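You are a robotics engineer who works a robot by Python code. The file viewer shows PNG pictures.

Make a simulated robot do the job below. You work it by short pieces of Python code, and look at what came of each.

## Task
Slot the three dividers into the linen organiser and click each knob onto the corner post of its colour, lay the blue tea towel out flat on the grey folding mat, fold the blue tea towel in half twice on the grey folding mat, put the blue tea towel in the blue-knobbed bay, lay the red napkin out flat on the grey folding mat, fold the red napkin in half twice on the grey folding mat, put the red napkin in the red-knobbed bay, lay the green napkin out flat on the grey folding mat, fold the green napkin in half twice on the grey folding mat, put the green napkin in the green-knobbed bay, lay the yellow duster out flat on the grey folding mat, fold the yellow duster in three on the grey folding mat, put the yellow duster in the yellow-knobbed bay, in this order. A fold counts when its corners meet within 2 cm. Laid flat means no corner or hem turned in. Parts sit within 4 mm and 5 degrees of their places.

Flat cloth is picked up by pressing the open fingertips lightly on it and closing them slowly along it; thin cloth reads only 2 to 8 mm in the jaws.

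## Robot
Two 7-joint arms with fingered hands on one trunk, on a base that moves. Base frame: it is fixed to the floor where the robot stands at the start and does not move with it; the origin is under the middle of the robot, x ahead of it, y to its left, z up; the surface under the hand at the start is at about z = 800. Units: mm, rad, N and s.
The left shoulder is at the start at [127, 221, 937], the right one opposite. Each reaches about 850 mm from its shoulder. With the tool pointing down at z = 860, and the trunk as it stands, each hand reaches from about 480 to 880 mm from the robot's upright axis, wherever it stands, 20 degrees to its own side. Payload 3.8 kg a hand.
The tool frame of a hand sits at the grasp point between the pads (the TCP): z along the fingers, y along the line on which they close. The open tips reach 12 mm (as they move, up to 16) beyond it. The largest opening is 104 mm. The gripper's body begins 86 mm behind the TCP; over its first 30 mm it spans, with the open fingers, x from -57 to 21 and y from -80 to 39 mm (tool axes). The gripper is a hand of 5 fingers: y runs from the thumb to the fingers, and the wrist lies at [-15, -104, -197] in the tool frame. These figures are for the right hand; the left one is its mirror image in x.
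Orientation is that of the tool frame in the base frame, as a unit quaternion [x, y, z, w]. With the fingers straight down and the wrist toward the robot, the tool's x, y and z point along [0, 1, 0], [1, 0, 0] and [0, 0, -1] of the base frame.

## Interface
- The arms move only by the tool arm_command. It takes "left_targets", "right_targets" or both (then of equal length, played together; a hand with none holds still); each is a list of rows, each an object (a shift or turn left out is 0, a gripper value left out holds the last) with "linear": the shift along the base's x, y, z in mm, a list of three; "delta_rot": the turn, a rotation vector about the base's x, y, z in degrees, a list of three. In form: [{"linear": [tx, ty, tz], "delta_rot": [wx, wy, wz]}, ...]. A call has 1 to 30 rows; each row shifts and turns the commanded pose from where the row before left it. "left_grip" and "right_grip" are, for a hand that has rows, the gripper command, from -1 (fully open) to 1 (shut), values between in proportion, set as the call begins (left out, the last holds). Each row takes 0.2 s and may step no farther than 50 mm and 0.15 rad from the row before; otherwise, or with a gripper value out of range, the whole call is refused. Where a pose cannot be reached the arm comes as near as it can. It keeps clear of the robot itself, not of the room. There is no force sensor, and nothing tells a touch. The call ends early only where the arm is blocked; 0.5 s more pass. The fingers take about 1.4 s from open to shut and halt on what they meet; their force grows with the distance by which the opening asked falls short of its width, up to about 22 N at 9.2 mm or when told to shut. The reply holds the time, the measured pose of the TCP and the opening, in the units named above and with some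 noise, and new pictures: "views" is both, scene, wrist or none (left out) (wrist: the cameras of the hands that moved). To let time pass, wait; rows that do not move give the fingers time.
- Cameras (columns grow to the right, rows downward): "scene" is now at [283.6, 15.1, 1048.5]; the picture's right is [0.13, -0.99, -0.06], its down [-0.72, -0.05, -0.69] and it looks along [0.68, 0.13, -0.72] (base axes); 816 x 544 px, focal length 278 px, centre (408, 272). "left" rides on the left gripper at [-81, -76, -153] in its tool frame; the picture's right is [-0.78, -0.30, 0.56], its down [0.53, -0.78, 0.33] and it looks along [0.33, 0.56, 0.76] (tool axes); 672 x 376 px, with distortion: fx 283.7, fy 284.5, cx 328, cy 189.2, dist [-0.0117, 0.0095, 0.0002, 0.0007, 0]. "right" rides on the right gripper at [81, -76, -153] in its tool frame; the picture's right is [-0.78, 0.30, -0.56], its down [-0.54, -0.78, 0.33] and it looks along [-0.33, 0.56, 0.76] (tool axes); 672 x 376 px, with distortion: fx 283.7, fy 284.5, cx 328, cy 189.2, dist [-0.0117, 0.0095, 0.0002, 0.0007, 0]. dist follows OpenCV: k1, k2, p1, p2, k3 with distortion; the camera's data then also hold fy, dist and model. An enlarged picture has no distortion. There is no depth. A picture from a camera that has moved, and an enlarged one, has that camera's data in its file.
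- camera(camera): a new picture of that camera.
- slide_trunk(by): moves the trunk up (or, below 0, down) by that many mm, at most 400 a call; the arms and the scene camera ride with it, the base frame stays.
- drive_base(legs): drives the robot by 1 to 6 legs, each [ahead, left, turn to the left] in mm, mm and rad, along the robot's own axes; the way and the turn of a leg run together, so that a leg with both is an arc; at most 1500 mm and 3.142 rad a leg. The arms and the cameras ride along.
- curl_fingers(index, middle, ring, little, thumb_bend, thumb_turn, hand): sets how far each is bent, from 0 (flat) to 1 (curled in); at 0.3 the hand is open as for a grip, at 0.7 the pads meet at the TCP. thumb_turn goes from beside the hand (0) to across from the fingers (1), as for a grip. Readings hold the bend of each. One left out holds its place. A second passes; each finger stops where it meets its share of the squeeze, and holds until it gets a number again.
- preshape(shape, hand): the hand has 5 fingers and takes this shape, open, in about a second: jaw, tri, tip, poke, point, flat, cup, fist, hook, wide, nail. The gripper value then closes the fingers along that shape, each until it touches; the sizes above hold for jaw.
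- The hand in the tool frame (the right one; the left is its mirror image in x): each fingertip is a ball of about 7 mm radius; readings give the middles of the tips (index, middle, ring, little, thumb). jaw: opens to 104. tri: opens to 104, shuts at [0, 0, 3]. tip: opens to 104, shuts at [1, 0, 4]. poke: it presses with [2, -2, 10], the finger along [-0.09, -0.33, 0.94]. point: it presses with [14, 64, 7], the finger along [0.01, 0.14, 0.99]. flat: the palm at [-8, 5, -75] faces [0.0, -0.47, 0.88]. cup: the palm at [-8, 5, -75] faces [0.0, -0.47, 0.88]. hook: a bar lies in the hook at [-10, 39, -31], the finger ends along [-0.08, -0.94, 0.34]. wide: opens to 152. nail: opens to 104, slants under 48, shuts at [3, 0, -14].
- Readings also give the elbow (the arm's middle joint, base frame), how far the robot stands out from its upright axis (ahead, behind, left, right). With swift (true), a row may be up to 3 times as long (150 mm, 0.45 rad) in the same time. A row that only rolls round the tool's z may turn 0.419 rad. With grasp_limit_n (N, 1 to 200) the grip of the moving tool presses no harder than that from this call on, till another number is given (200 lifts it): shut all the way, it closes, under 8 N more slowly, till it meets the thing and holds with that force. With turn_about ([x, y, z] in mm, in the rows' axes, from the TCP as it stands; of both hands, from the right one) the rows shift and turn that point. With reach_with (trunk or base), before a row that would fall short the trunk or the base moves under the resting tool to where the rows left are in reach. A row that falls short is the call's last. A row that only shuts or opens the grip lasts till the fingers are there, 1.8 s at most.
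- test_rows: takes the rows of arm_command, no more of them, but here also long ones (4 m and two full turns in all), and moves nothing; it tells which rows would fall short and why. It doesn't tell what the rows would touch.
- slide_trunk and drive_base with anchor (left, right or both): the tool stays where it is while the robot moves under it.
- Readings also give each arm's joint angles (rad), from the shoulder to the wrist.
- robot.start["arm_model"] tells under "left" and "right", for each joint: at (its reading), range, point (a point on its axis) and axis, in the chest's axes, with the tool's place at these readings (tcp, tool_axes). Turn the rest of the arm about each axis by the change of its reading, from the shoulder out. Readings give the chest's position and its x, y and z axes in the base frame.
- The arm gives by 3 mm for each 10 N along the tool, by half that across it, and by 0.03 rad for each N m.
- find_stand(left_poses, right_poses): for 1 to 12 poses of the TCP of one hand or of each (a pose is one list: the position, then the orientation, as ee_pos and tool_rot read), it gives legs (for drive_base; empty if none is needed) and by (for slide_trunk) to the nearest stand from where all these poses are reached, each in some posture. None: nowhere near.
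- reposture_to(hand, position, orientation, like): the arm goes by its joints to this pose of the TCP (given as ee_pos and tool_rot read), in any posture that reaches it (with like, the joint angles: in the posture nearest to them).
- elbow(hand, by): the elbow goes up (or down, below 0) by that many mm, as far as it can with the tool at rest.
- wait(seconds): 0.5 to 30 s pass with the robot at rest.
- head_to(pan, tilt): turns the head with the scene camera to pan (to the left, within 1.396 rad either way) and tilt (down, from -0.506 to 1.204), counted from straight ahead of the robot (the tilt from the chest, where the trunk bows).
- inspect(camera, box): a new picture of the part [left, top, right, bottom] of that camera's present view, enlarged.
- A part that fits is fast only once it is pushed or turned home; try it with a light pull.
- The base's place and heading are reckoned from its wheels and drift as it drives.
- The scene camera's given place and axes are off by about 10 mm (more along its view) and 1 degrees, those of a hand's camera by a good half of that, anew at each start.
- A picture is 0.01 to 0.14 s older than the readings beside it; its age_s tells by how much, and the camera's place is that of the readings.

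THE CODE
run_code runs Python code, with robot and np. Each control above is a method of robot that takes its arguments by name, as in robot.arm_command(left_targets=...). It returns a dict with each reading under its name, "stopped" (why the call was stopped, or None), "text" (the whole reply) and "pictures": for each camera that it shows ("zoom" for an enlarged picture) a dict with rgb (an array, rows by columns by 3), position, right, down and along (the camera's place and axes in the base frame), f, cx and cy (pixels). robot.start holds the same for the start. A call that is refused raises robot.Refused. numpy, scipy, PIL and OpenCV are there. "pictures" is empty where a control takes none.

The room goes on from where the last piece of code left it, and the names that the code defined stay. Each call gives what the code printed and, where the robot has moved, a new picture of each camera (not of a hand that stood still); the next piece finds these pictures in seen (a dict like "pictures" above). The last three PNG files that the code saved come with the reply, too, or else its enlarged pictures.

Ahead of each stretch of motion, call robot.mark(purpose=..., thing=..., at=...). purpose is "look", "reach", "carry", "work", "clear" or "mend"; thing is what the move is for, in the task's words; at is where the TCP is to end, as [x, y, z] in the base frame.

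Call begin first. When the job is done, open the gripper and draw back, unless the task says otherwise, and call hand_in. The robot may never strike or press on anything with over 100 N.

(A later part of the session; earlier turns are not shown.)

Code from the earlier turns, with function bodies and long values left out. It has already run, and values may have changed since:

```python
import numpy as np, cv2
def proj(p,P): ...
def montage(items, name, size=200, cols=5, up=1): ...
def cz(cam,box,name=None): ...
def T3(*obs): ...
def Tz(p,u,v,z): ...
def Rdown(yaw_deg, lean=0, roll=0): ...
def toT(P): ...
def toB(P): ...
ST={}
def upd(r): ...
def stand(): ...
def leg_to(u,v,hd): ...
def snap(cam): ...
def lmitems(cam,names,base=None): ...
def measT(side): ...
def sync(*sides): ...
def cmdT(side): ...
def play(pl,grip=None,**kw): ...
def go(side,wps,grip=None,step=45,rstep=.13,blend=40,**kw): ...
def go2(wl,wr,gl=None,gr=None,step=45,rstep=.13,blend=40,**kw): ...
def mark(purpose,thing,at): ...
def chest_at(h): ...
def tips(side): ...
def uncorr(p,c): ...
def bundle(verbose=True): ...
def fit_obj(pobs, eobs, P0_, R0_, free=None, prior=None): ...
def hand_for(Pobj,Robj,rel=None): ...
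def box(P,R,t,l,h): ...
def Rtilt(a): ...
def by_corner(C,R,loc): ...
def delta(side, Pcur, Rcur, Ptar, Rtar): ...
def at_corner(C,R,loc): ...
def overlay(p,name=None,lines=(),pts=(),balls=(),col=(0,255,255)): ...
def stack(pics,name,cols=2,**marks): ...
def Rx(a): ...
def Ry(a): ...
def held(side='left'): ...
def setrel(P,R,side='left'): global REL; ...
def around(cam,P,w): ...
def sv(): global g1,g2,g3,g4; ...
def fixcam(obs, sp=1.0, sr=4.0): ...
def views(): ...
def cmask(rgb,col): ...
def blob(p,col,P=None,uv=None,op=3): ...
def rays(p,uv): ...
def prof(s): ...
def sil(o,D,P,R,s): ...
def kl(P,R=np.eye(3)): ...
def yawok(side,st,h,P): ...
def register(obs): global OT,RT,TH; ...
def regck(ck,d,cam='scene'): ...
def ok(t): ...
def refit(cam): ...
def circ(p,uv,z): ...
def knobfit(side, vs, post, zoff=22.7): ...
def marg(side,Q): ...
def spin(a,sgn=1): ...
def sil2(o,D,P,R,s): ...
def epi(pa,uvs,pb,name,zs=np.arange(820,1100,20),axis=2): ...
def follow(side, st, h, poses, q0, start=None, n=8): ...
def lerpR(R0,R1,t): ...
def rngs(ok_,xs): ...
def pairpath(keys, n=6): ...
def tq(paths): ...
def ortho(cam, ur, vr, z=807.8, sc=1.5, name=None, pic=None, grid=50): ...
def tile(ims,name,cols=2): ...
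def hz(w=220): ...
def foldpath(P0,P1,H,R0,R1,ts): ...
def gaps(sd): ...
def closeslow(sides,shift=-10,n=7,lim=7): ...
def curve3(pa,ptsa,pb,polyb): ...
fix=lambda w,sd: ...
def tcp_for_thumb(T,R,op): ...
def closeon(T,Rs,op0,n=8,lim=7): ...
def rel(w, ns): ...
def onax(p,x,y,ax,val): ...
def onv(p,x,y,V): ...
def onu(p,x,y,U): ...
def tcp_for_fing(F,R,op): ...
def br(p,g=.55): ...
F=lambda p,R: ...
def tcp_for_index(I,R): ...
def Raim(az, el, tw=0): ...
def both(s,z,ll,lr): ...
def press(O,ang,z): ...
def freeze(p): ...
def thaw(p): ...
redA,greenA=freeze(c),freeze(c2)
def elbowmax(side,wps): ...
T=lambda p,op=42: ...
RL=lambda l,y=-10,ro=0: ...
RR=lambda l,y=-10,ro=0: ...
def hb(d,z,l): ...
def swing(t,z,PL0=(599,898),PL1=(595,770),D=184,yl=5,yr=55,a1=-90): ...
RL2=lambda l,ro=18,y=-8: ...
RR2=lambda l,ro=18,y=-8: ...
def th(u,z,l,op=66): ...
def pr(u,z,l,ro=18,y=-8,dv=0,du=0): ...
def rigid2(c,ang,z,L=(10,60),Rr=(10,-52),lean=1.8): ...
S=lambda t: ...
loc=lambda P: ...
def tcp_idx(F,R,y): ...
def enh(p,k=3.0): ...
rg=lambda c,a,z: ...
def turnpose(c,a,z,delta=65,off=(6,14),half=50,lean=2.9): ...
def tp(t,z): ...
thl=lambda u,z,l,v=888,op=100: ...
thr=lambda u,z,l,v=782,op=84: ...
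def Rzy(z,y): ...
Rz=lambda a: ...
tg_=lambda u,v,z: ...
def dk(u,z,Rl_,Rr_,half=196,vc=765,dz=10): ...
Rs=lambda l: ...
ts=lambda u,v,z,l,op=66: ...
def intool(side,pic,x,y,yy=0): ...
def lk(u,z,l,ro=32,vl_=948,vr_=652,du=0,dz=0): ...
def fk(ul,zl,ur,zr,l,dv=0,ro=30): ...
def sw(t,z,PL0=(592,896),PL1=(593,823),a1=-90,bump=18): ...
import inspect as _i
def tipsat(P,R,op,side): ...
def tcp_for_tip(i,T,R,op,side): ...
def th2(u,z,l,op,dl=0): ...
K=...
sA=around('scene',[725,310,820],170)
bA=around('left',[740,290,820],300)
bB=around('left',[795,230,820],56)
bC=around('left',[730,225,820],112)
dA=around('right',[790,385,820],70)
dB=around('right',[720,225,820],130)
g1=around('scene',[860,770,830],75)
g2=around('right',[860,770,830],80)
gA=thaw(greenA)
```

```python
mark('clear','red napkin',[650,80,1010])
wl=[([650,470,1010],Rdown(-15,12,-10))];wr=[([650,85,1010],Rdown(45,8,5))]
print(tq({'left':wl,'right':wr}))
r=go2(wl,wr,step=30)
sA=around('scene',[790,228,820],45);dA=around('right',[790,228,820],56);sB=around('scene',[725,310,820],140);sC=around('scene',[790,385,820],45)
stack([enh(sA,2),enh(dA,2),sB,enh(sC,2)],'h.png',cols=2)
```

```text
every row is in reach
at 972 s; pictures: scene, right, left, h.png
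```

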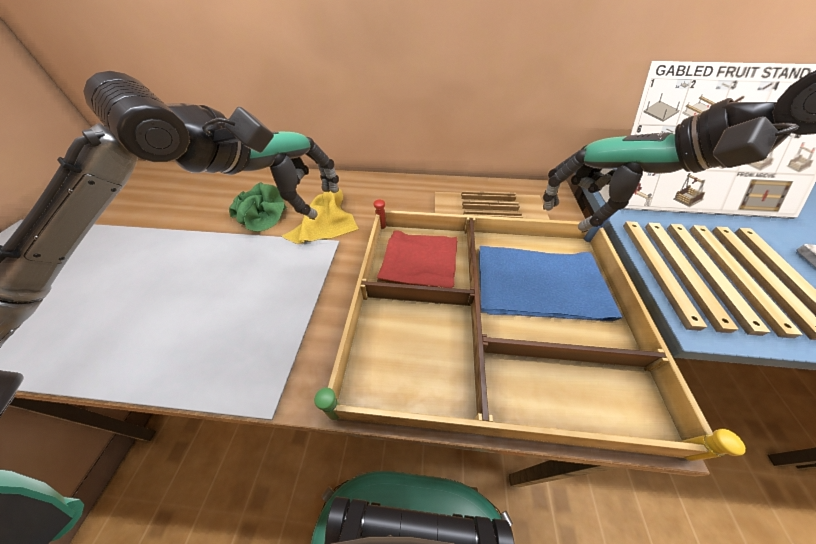

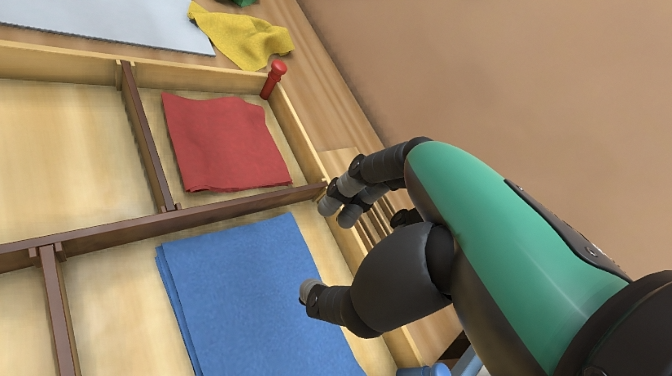

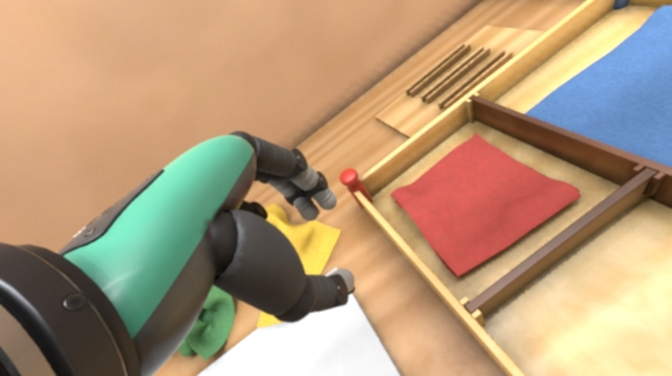

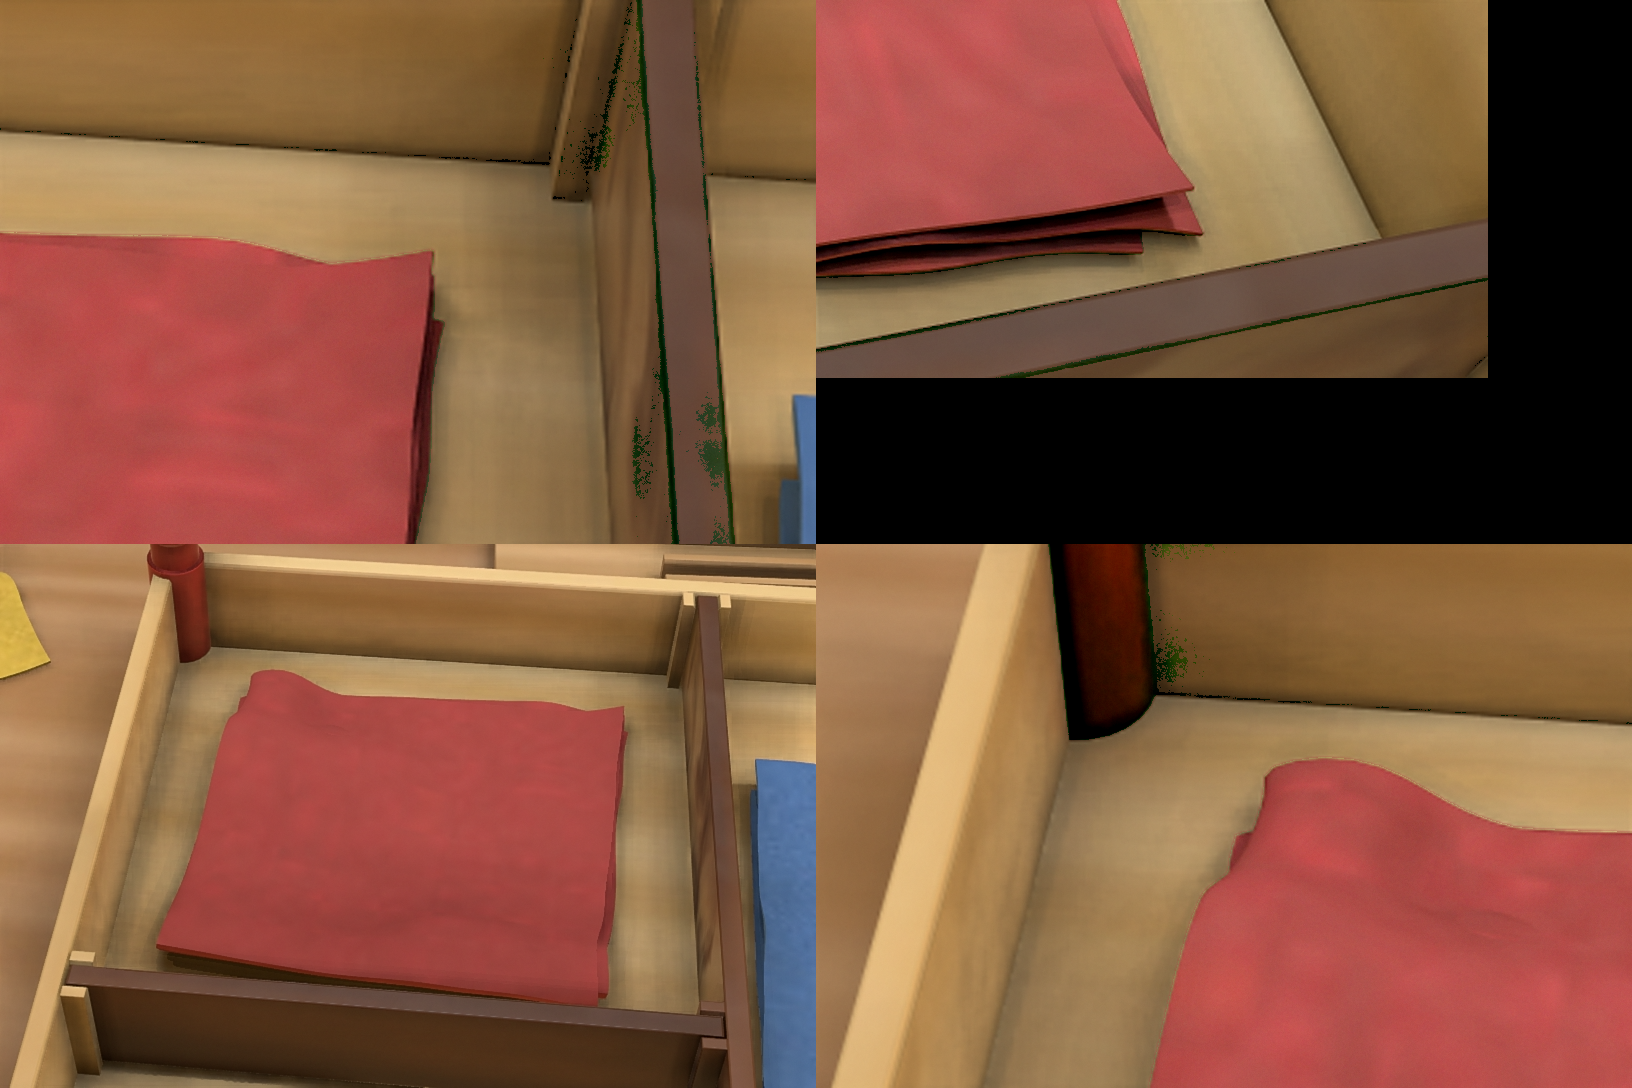

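```python
lA=around('left',[790,228,820],56);lB=around('left',[790,385,820],56)
t1=T3((sA,433,252),(dA,377,189));t3=T3((sA,443,322),(dA,326,251));t2=T3((sA,435,292),(dA,386,235))
print(t1,t2,t3, Tz(dA,386,235,814),Tz(dA,386,235,816))
print(np.linalg.norm(t1[0]-t3[0]),np.linalg.norm(t2[0]-t3[0]),np.linalg.norm(t1[0]-t2[0]))
dB=around('right',[790,385,820],56)
stack([enh(lA,2),enh(lB,2),enh(dB,2),br(dA,.6)],'h.png',cols=2)
```

```text
(array([793.81, 226.36, 822.71]), [0.1, 0.1]) (array([800.3 , 224.65, 810.11]), [1.1, 1.1]) (array([789.64, 223.57, 812.48]), [0.0, 0.0]) [798.64 223.62 814.  ] [797.12 222.7  816.  ]
11.399261339162667 10.969337974138993 14.27191361980068
at 972 s; pictures: h.png
```

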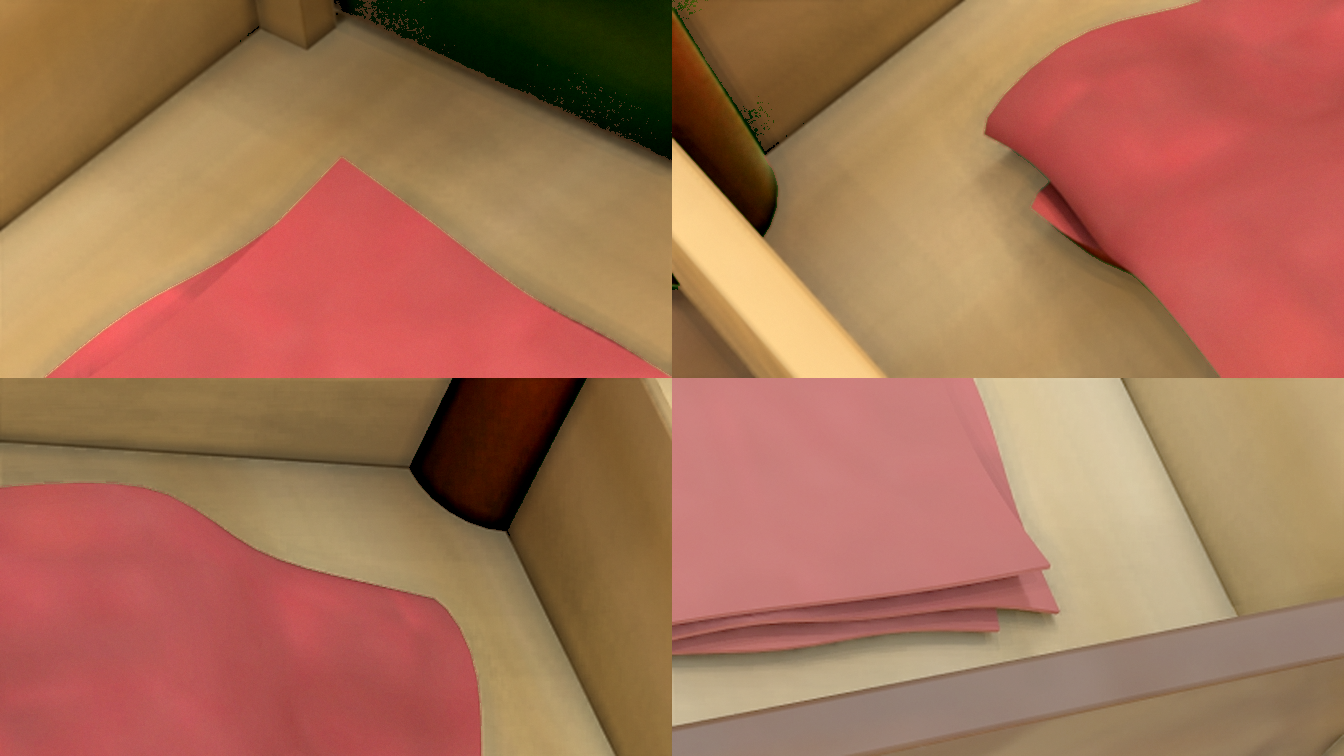

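```python
g1=around('scene',[860,770,830],75);y1=around('scene',[830,575,825],95);g2=around('left',[860,770,830],80);y2=around('right',[830,575,830],130)
greenB=freeze(g1);yelB=freeze(y1)
stack([br(g1,.7),y1,br(g2,.7),y2],'h.png',cols=2)
```

```text
at 972 s; pictures: h.png
```

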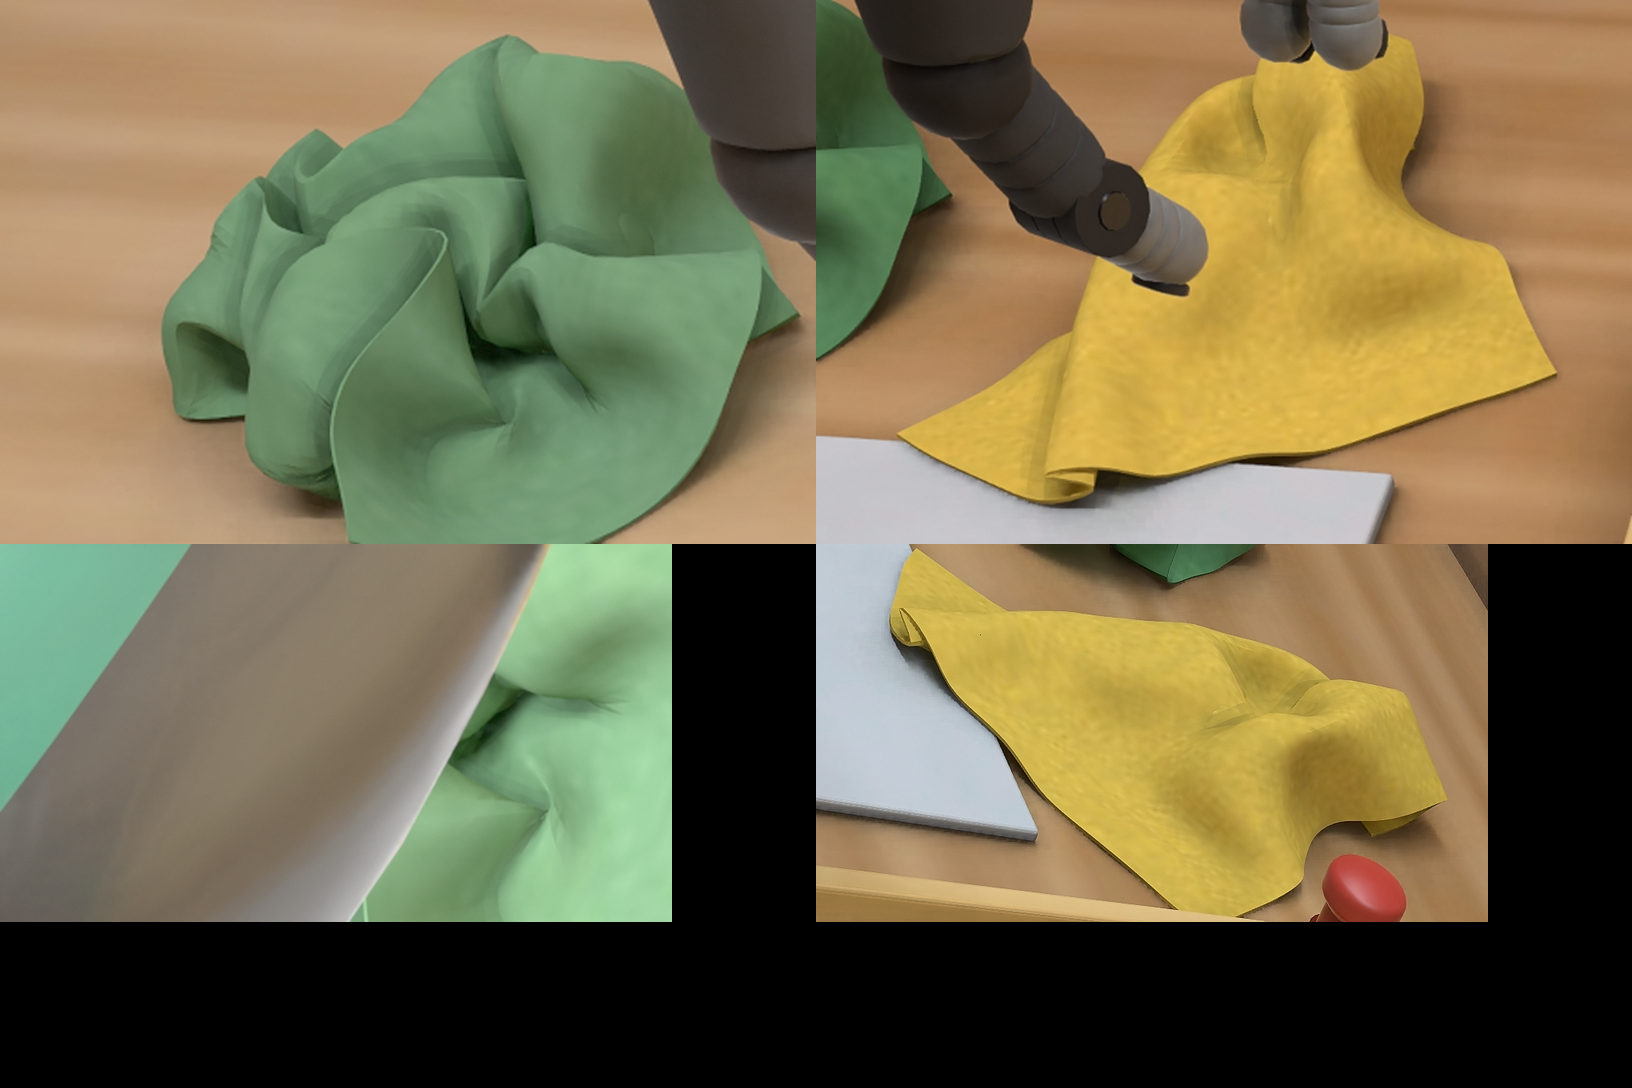

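```python
g1=around('scene',[850,760,825],95);greenB=freeze(g1)
print(ST['stands out'])
mark('reach','green napkin',[664,953,1010])
r=upd(robot.drive_base(legs=[leg_to(150,755,0)]));print(r['stopped']);sync();print(stand())
ck=montage(lmitems('scene',['mnr','mfr','mnl','mfl']),'m_s.png',size=200,cols=4)
```

```text
[575.0, 378.0, 534.0, 556.0]
None
[143.88 761.2    0.41]
at 975 s; pictures: scene, right, left, m_s.png
```

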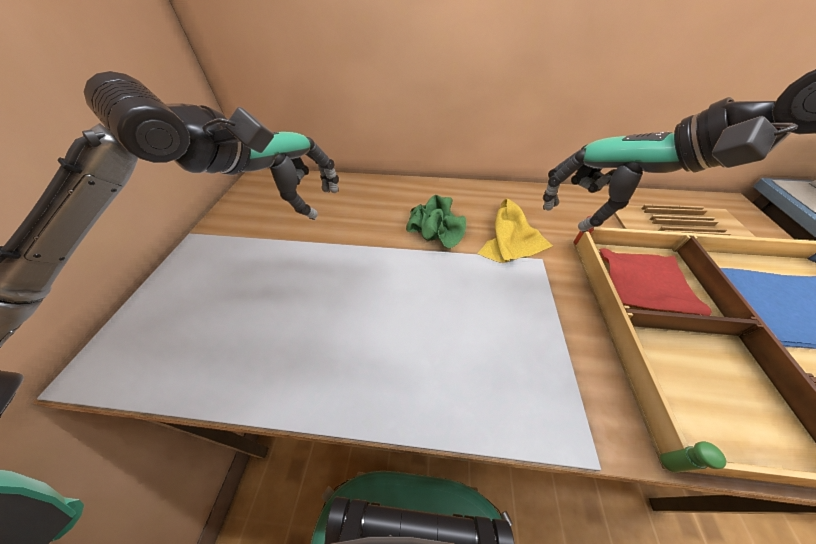

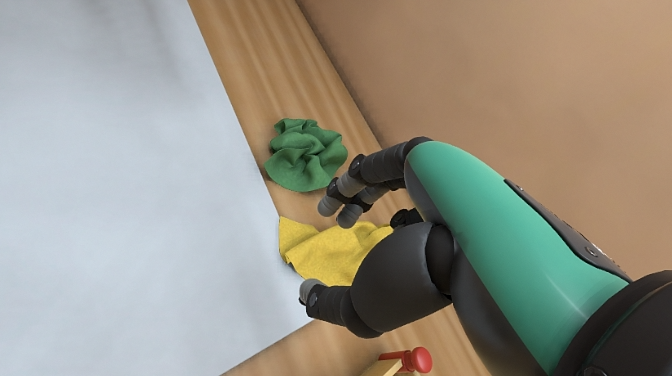

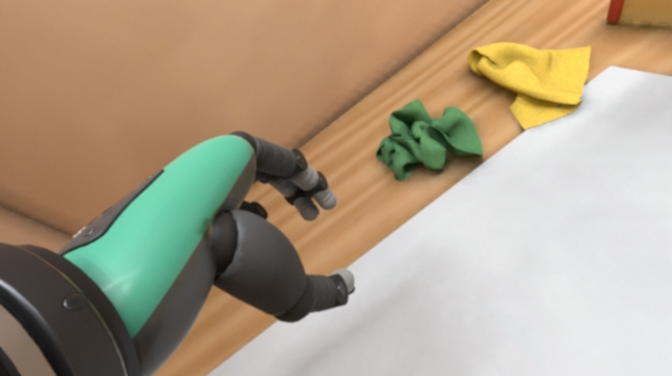

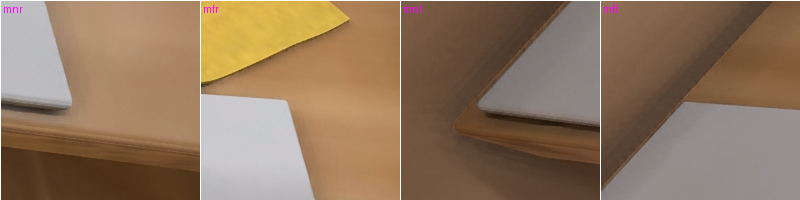

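```python
regck(ck,dict(mnr=(72,103),mfr=(287,99),mnl=(477,106),mfl=(684,101)));sync();print(stand())
G=[845,770,828]
gs=around('scene',G,90);gl=around('left',G,200);gr=around('right',G,150);gb=thaw(greenB)
stack([br(gs,.7),br(gl,.7),br(gr,.7),br(gb,.7)],'h.png',cols=2)
```

```text
shift [0.99 5.67 0.8 ] res [ 0.9 -0.2 -0.8  0.6 -0.3 -0.5  0.2  0.1] stand [144.99 755.85   0.37]
[144.99 755.85   0.37]
at 975 s; pictures: h.png
```

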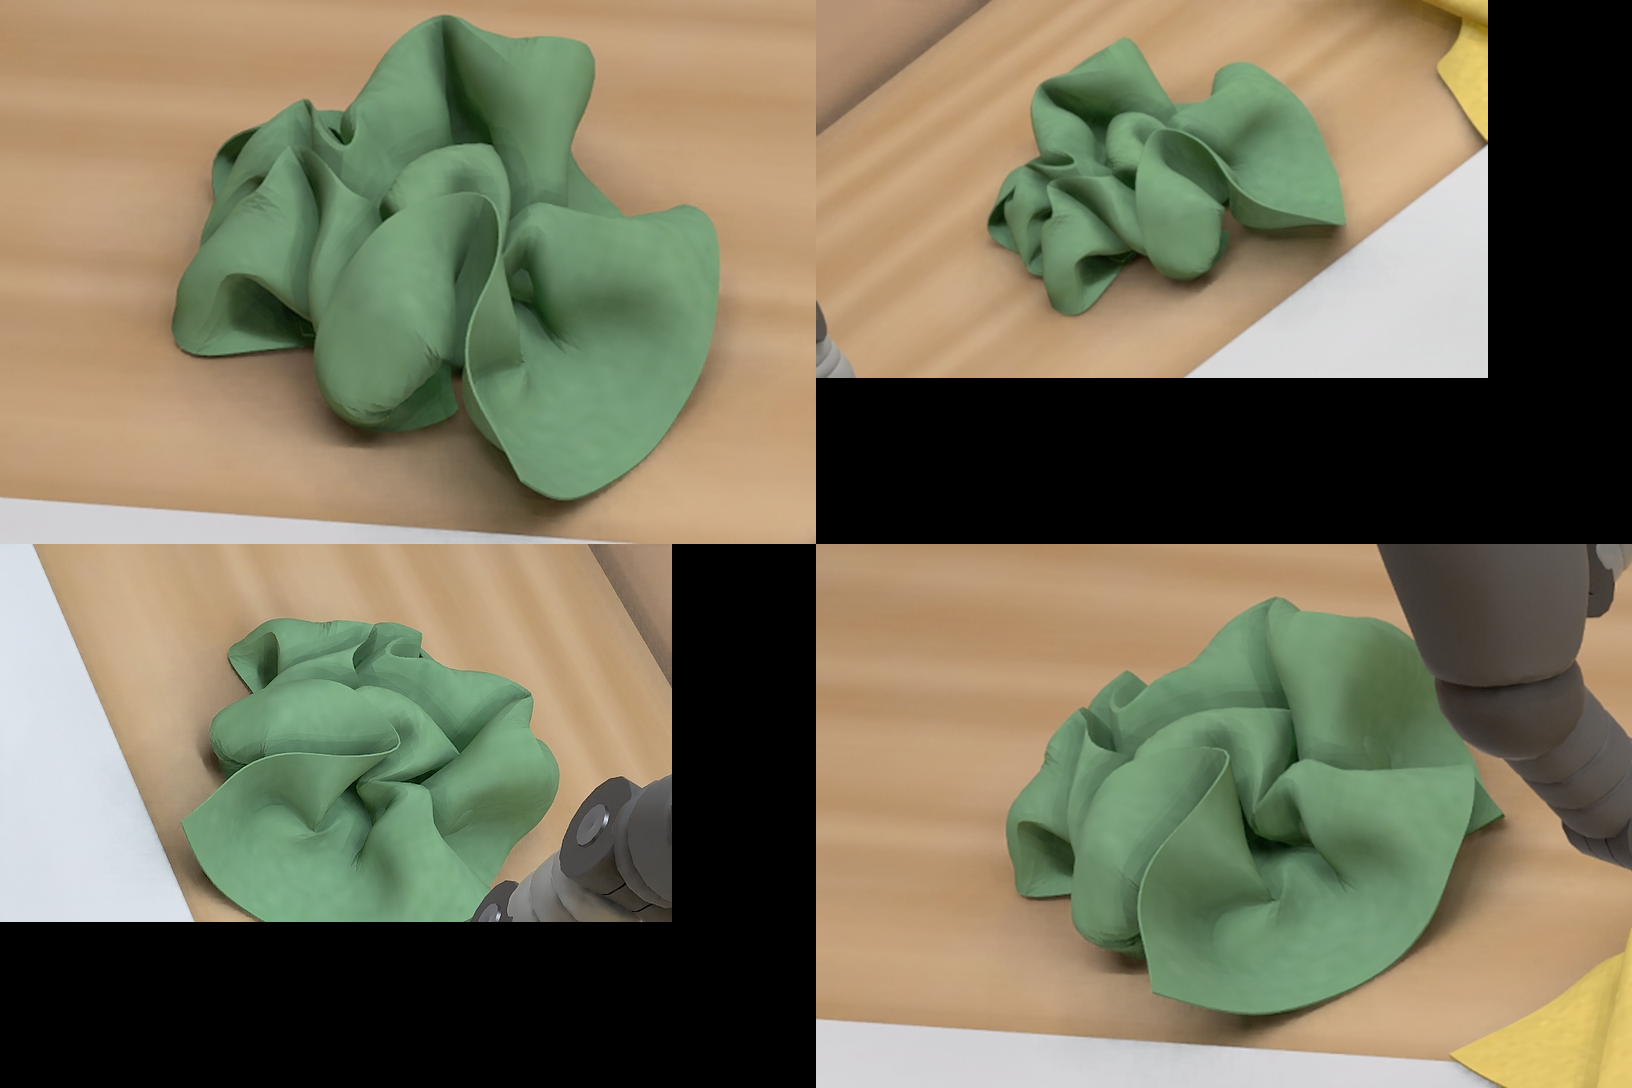

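```python
print('C1',T3((gs,521,482),(gl,529,224),(gr,182,280),(gb,337,449)))
# left hem (goes up) and right hem
hl_=curve3(gs,[(505,452),(485,428),(466,385),(470,330),(495,275),(499,230),(480,194)],gb,[(337,449),(333,410),(324,365),(332,325),(365,280),(400,240),(411,212),(398,203)])
hr_=curve3(gs,[(545,495),(575,498),(620,472),(665,415),(700,350),(718,270),(712,220)],gb,[(337,449),(380,462),(440,470),(520,452),(590,400),(630,335),(652,275),(658,225)])
print('C2',Tz(gb,688,273,804))
```

```text
C1 (array([764.05, 737.89, 830.02]), [0.4, 0.6, 1.4, 0.4])
(505, 452) [  0. 334. 423.] [773.2 742.4 832. ]
(485, 428) [  0. 332. 404.] [781.9 747.8 831.5]
(466, 385) [  0. 324. 367.] [792.7 753.4 836. ]
(470, 330) [  0. 336. 319.] [806.3 753.3 842.8]
(495, 275) [  0. 372. 272.] [822.7 747.8 848.1]
(499, 230) [  0. 402. 234.] [841.2 747.3 848.3]
(480, 194) [  0. 399. 203.] [852.7 752.9 850.8]
(545, 495) [  0. 385. 463.] [770.6 731.1 820.3]
(575, 498) [  0. 390. 463.] [764.4 724.1 826. ]
(620, 472) [  0. 523. 450.] [799.9 709.7 802. ]
(665, 415) [  0. 590. 400.] [822.6 697.6 803.4]
(700, 350) [  0. 625. 343.] [838.6 689.2 813.5]
(718, 270) [  0. 652. 273.] [860.2 685.3 824.2]
(712, 220) [  0. 657. 231.] [874.4 687.4 829.8]
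C2 [887.11 691.36 804.  ]
at 975 s; pictures: none, as the robot has not moved
```

```python
Rg=Rdown(-35,32,24);op=38
T0=np.array([742,766,821.]);T1=np.array([779,743,818.])
P0=tcp_for_thumb(T0,Rg,op);P1=tcp_for_thumb(T1,Rg,op)
def toolpts(P,R,side):
    sx=1 if side=='right' else -1
    return {k:(P+R@np.array(v)).round() for k,v in dict(cam=[81*sx,-76,-153],wrist=[-15*sx,-104,-197],ring=[-45*sx,10,-45],thenar=[0,-62,-65]).items()}
print(P0,toolpts(P0,Rg,'left'),tipsat(P1,Rg,op,'left'))
w=[(P0+[-15,25,70],lerpR(cmdT('left')[1],Rg,.85)),(P0,Rg)]
print(tq({'left':w+[(P1,Rg),(P1+[-10,0,120],Rdown(-25,20,5))]}), elbowmax('left',w))
mark('reach','green napkin',P1)
r=go('left',w,grip=op,step=35,blend=40)
print(np.round(toT(tips('left')),1)[[0,1,4]],ST['stands out'])
a=around('left',[770,740,828],150);b=around('right',[770,745,828],110);c=around('scene',[770,745,828],70)
stack([br(a,.7),br(b,.7),br(c,.7)],'h.png',cols=2)
```

```text
[758.71 752.96 837.13] {'cam': array([581., 711., 887.]), 'wrist': array([568., 806., 940.]), 'ring': array([753., 785., 893.]), 'thenar': array([675., 780., 855.])} [[813.6 712.2 843.5]
 [820.1 727.1 848.6]
 [779.  743.  818. ]]
every row is in reach [440. 421. 398. 374. 347. 324. 306. 298.]
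[[772.4 735.1 842.6]
 [778.7 749.1 848. ]
 [738.4 766.7 818.2]] [647.0, 378.0, 375.0, 556.0]
at 977 s; pictures: scene, left, h.png
```

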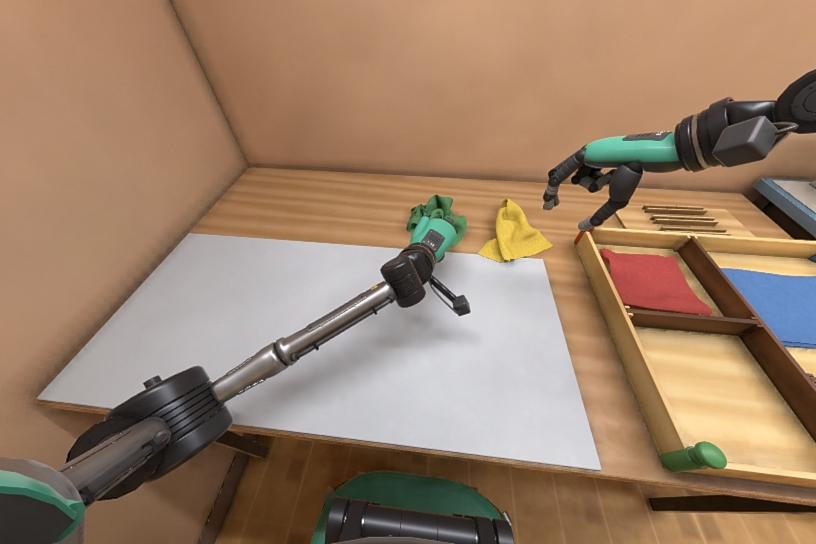

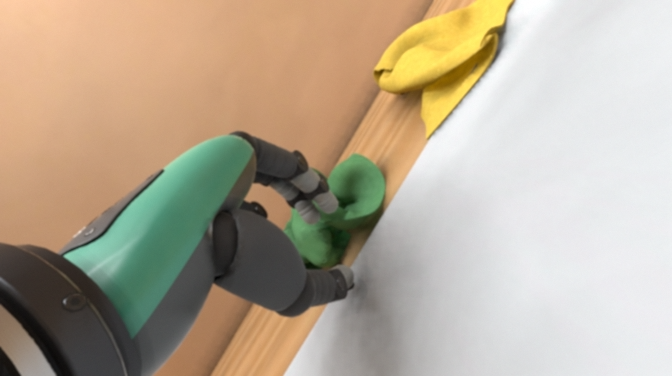

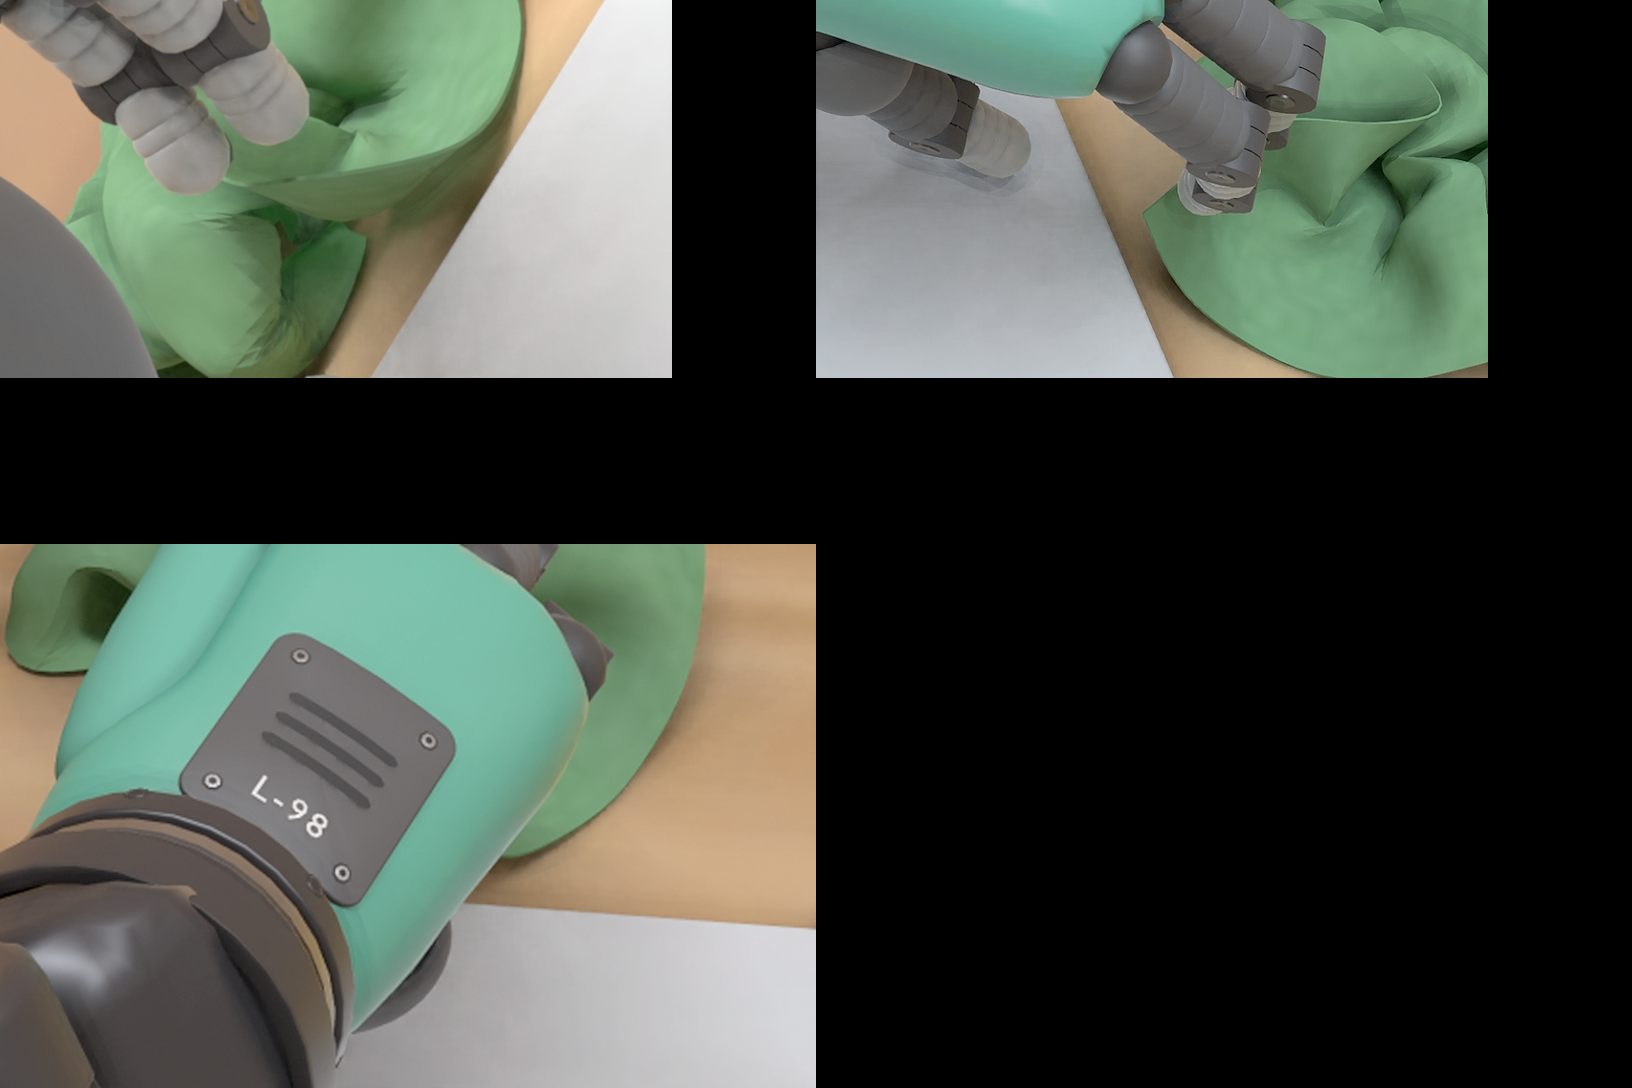

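```python
print(proj(a,toB(np.array([[764,738,830.],[781.9,747.8,831.5],[770.6,731.1,820.3]]))),T3((a,243,186),(b,326,211)))
off=np.array([3.2,-.7,2.6])
r=go('left',[(tcp_for_thumb(T1+off,Rg,op),Rg)],step=10)
print(np.round(toT(tips('left')),1)[[0,1,4]])
a=around('left',[775,740,826],130);b=around('right',[770,745,828],90)
stack([br(a,.7),br(b,.7)],'h.png',cols=2)
```

```text
[[340.22 184.11]
 [285.09 200.86]
 [404.76 166.  ]] (array([757.41, 739.02, 841.85]), [6.3, 6.3])
[[814.5 711.9 842.9]
 [820.8 726.  848.3]
 [780.5 743.5 818.5]]
at 979 s; pictures: scene, left, h.png
```

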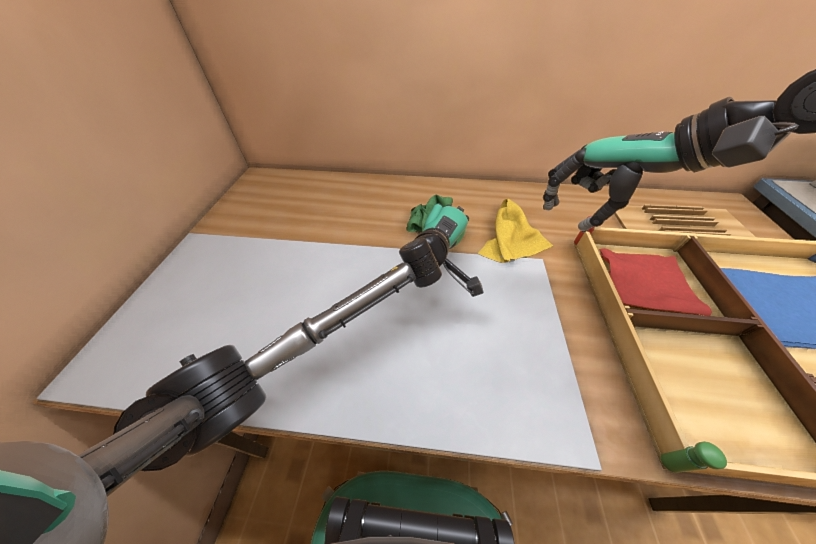

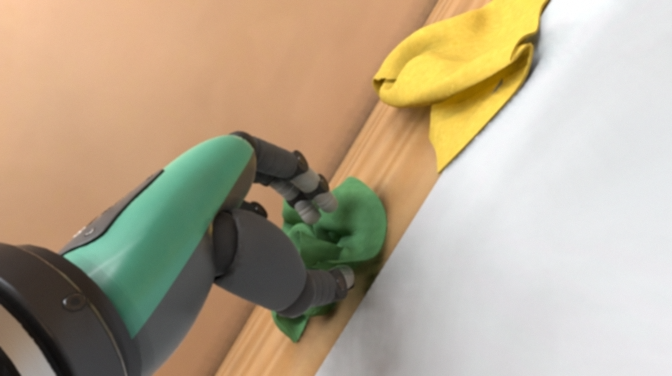

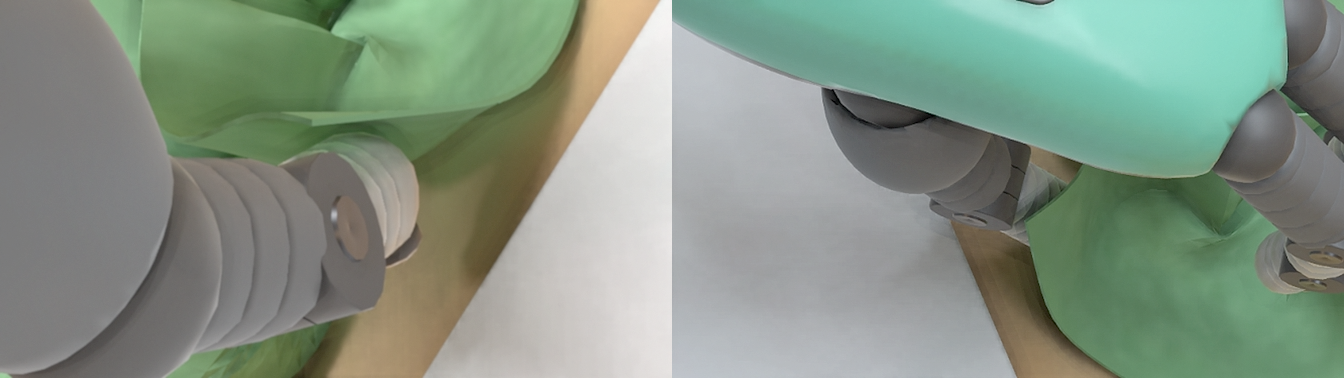

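```python
r=closeon({'left':T1+off+[1,-1,1.5]},{'left':Rg},op,n=6,lim=12)
r=play({'left':[cmdT('left')]*3},{'left':0},grasp_limit_n=12)
print(gaps('left'),measT('left')[0])
a=around('left',[780,740,826],130);b=around('right',[775,742,828],90)
stack([br(a,.7),br(b,.7)],'h.png',cols=2)
```

```text
[11.8 12.4] [784.97 738.58 828.3 ]
at 982 s; pictures: scene, left, h.png
```

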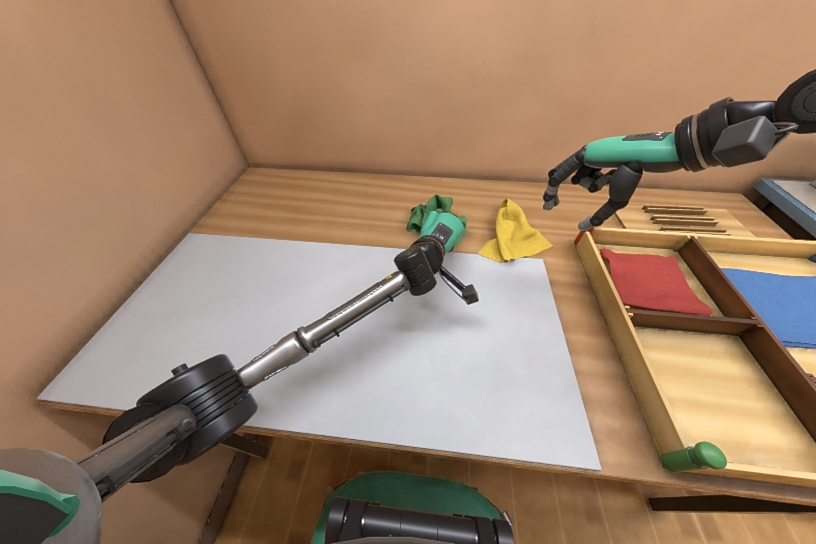

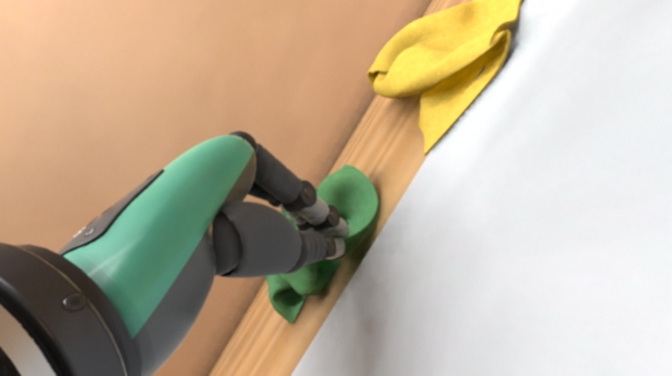

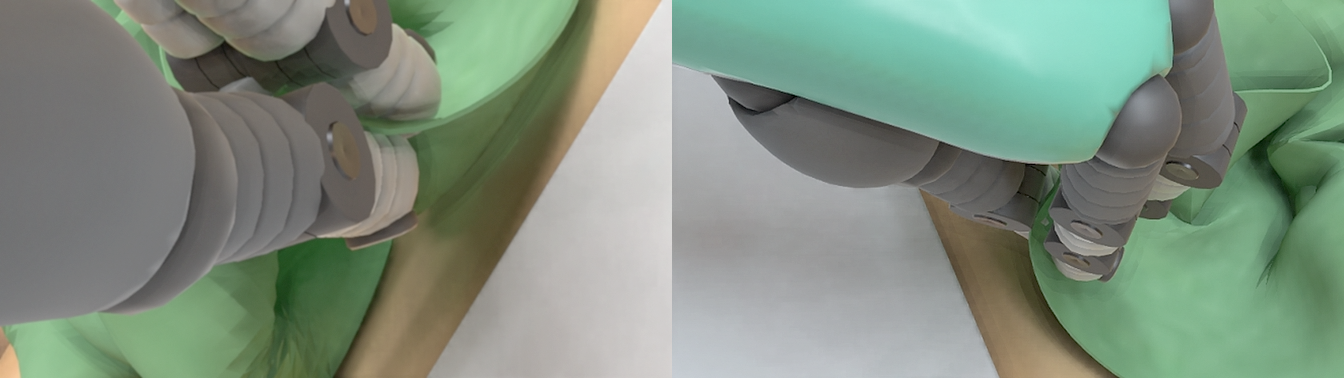

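```python
for ro,l in [(-85,0),(-65,0),(-55,10),(-45,15)]:
    w=[([780,748,900],Rdown(-30,28,10)),([750,785,1050],Rdown(-20,18,-25)),([715,815,1200],Rdown(-10,l,ro*.8)),([705,820,1285],Rdown(-5,l,ro))]
    print(ro,l,tq({'left':w}),elbowmax('left',w).max())
```

```text
-85 0 every row is in reach 334.0
-65 0 every row is in reach 334.0
-55 10 every row is in reach 337.0
-45 15 every row is in reach 339.0
at 982 s; pictures: scene
```

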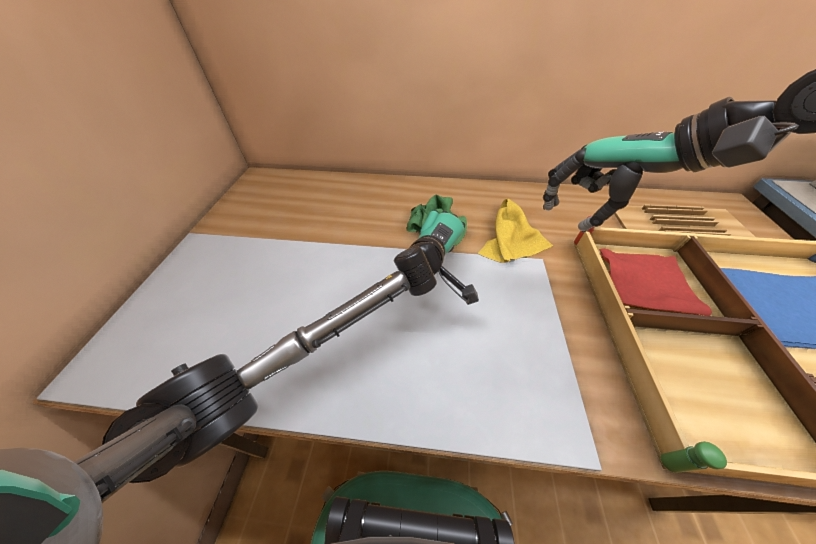

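```python
for ro,l in [(-35,12),(-40,15),(-45,15)]:
    w=[([780,748,900],Rdown(-30,28,12)),([750,785,1050],Rdown(-20,20,-12)),([715,815,1200],Rdown(-10,l,ro*.8)),([705,820,1285],Rdown(-5,l,ro))]
    t=tq({'left':w});print(ro,l,t)
    if t.startswith('every'):break
mark('carry','green napkin',[705,820,1285])
r=go('left',w,step=28,blend=50)
print(gaps('left'),ST['stands out'])
b=snap('right');c=snap('scene')
```

```text
-35 12 every row is in reach
[ 9.9 11. ] [598.0, 378.0, 370.0, 556.0]
at 986 s; pictures: scene, left
```

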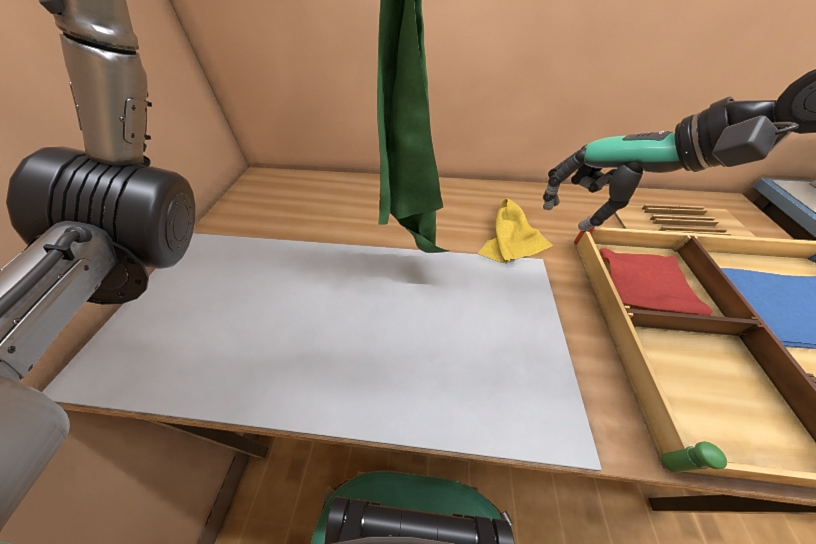

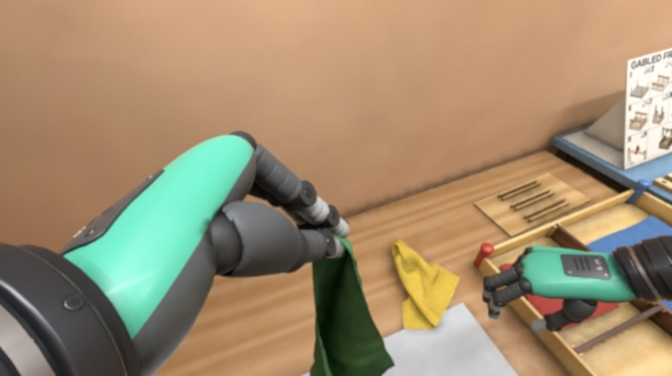

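```python
a=around('left',cmdT('left')[0],100);s=cz('scene',[230,30,590,270]);l2=cz('left',[220,220,500,376]);rr=snap('right')
stack([br(a,.7),br(s,.55),br(l2,.6),br(rr,.7)],'h.png',cols=2)
```

```text
at 990 s; pictures: h.png
```

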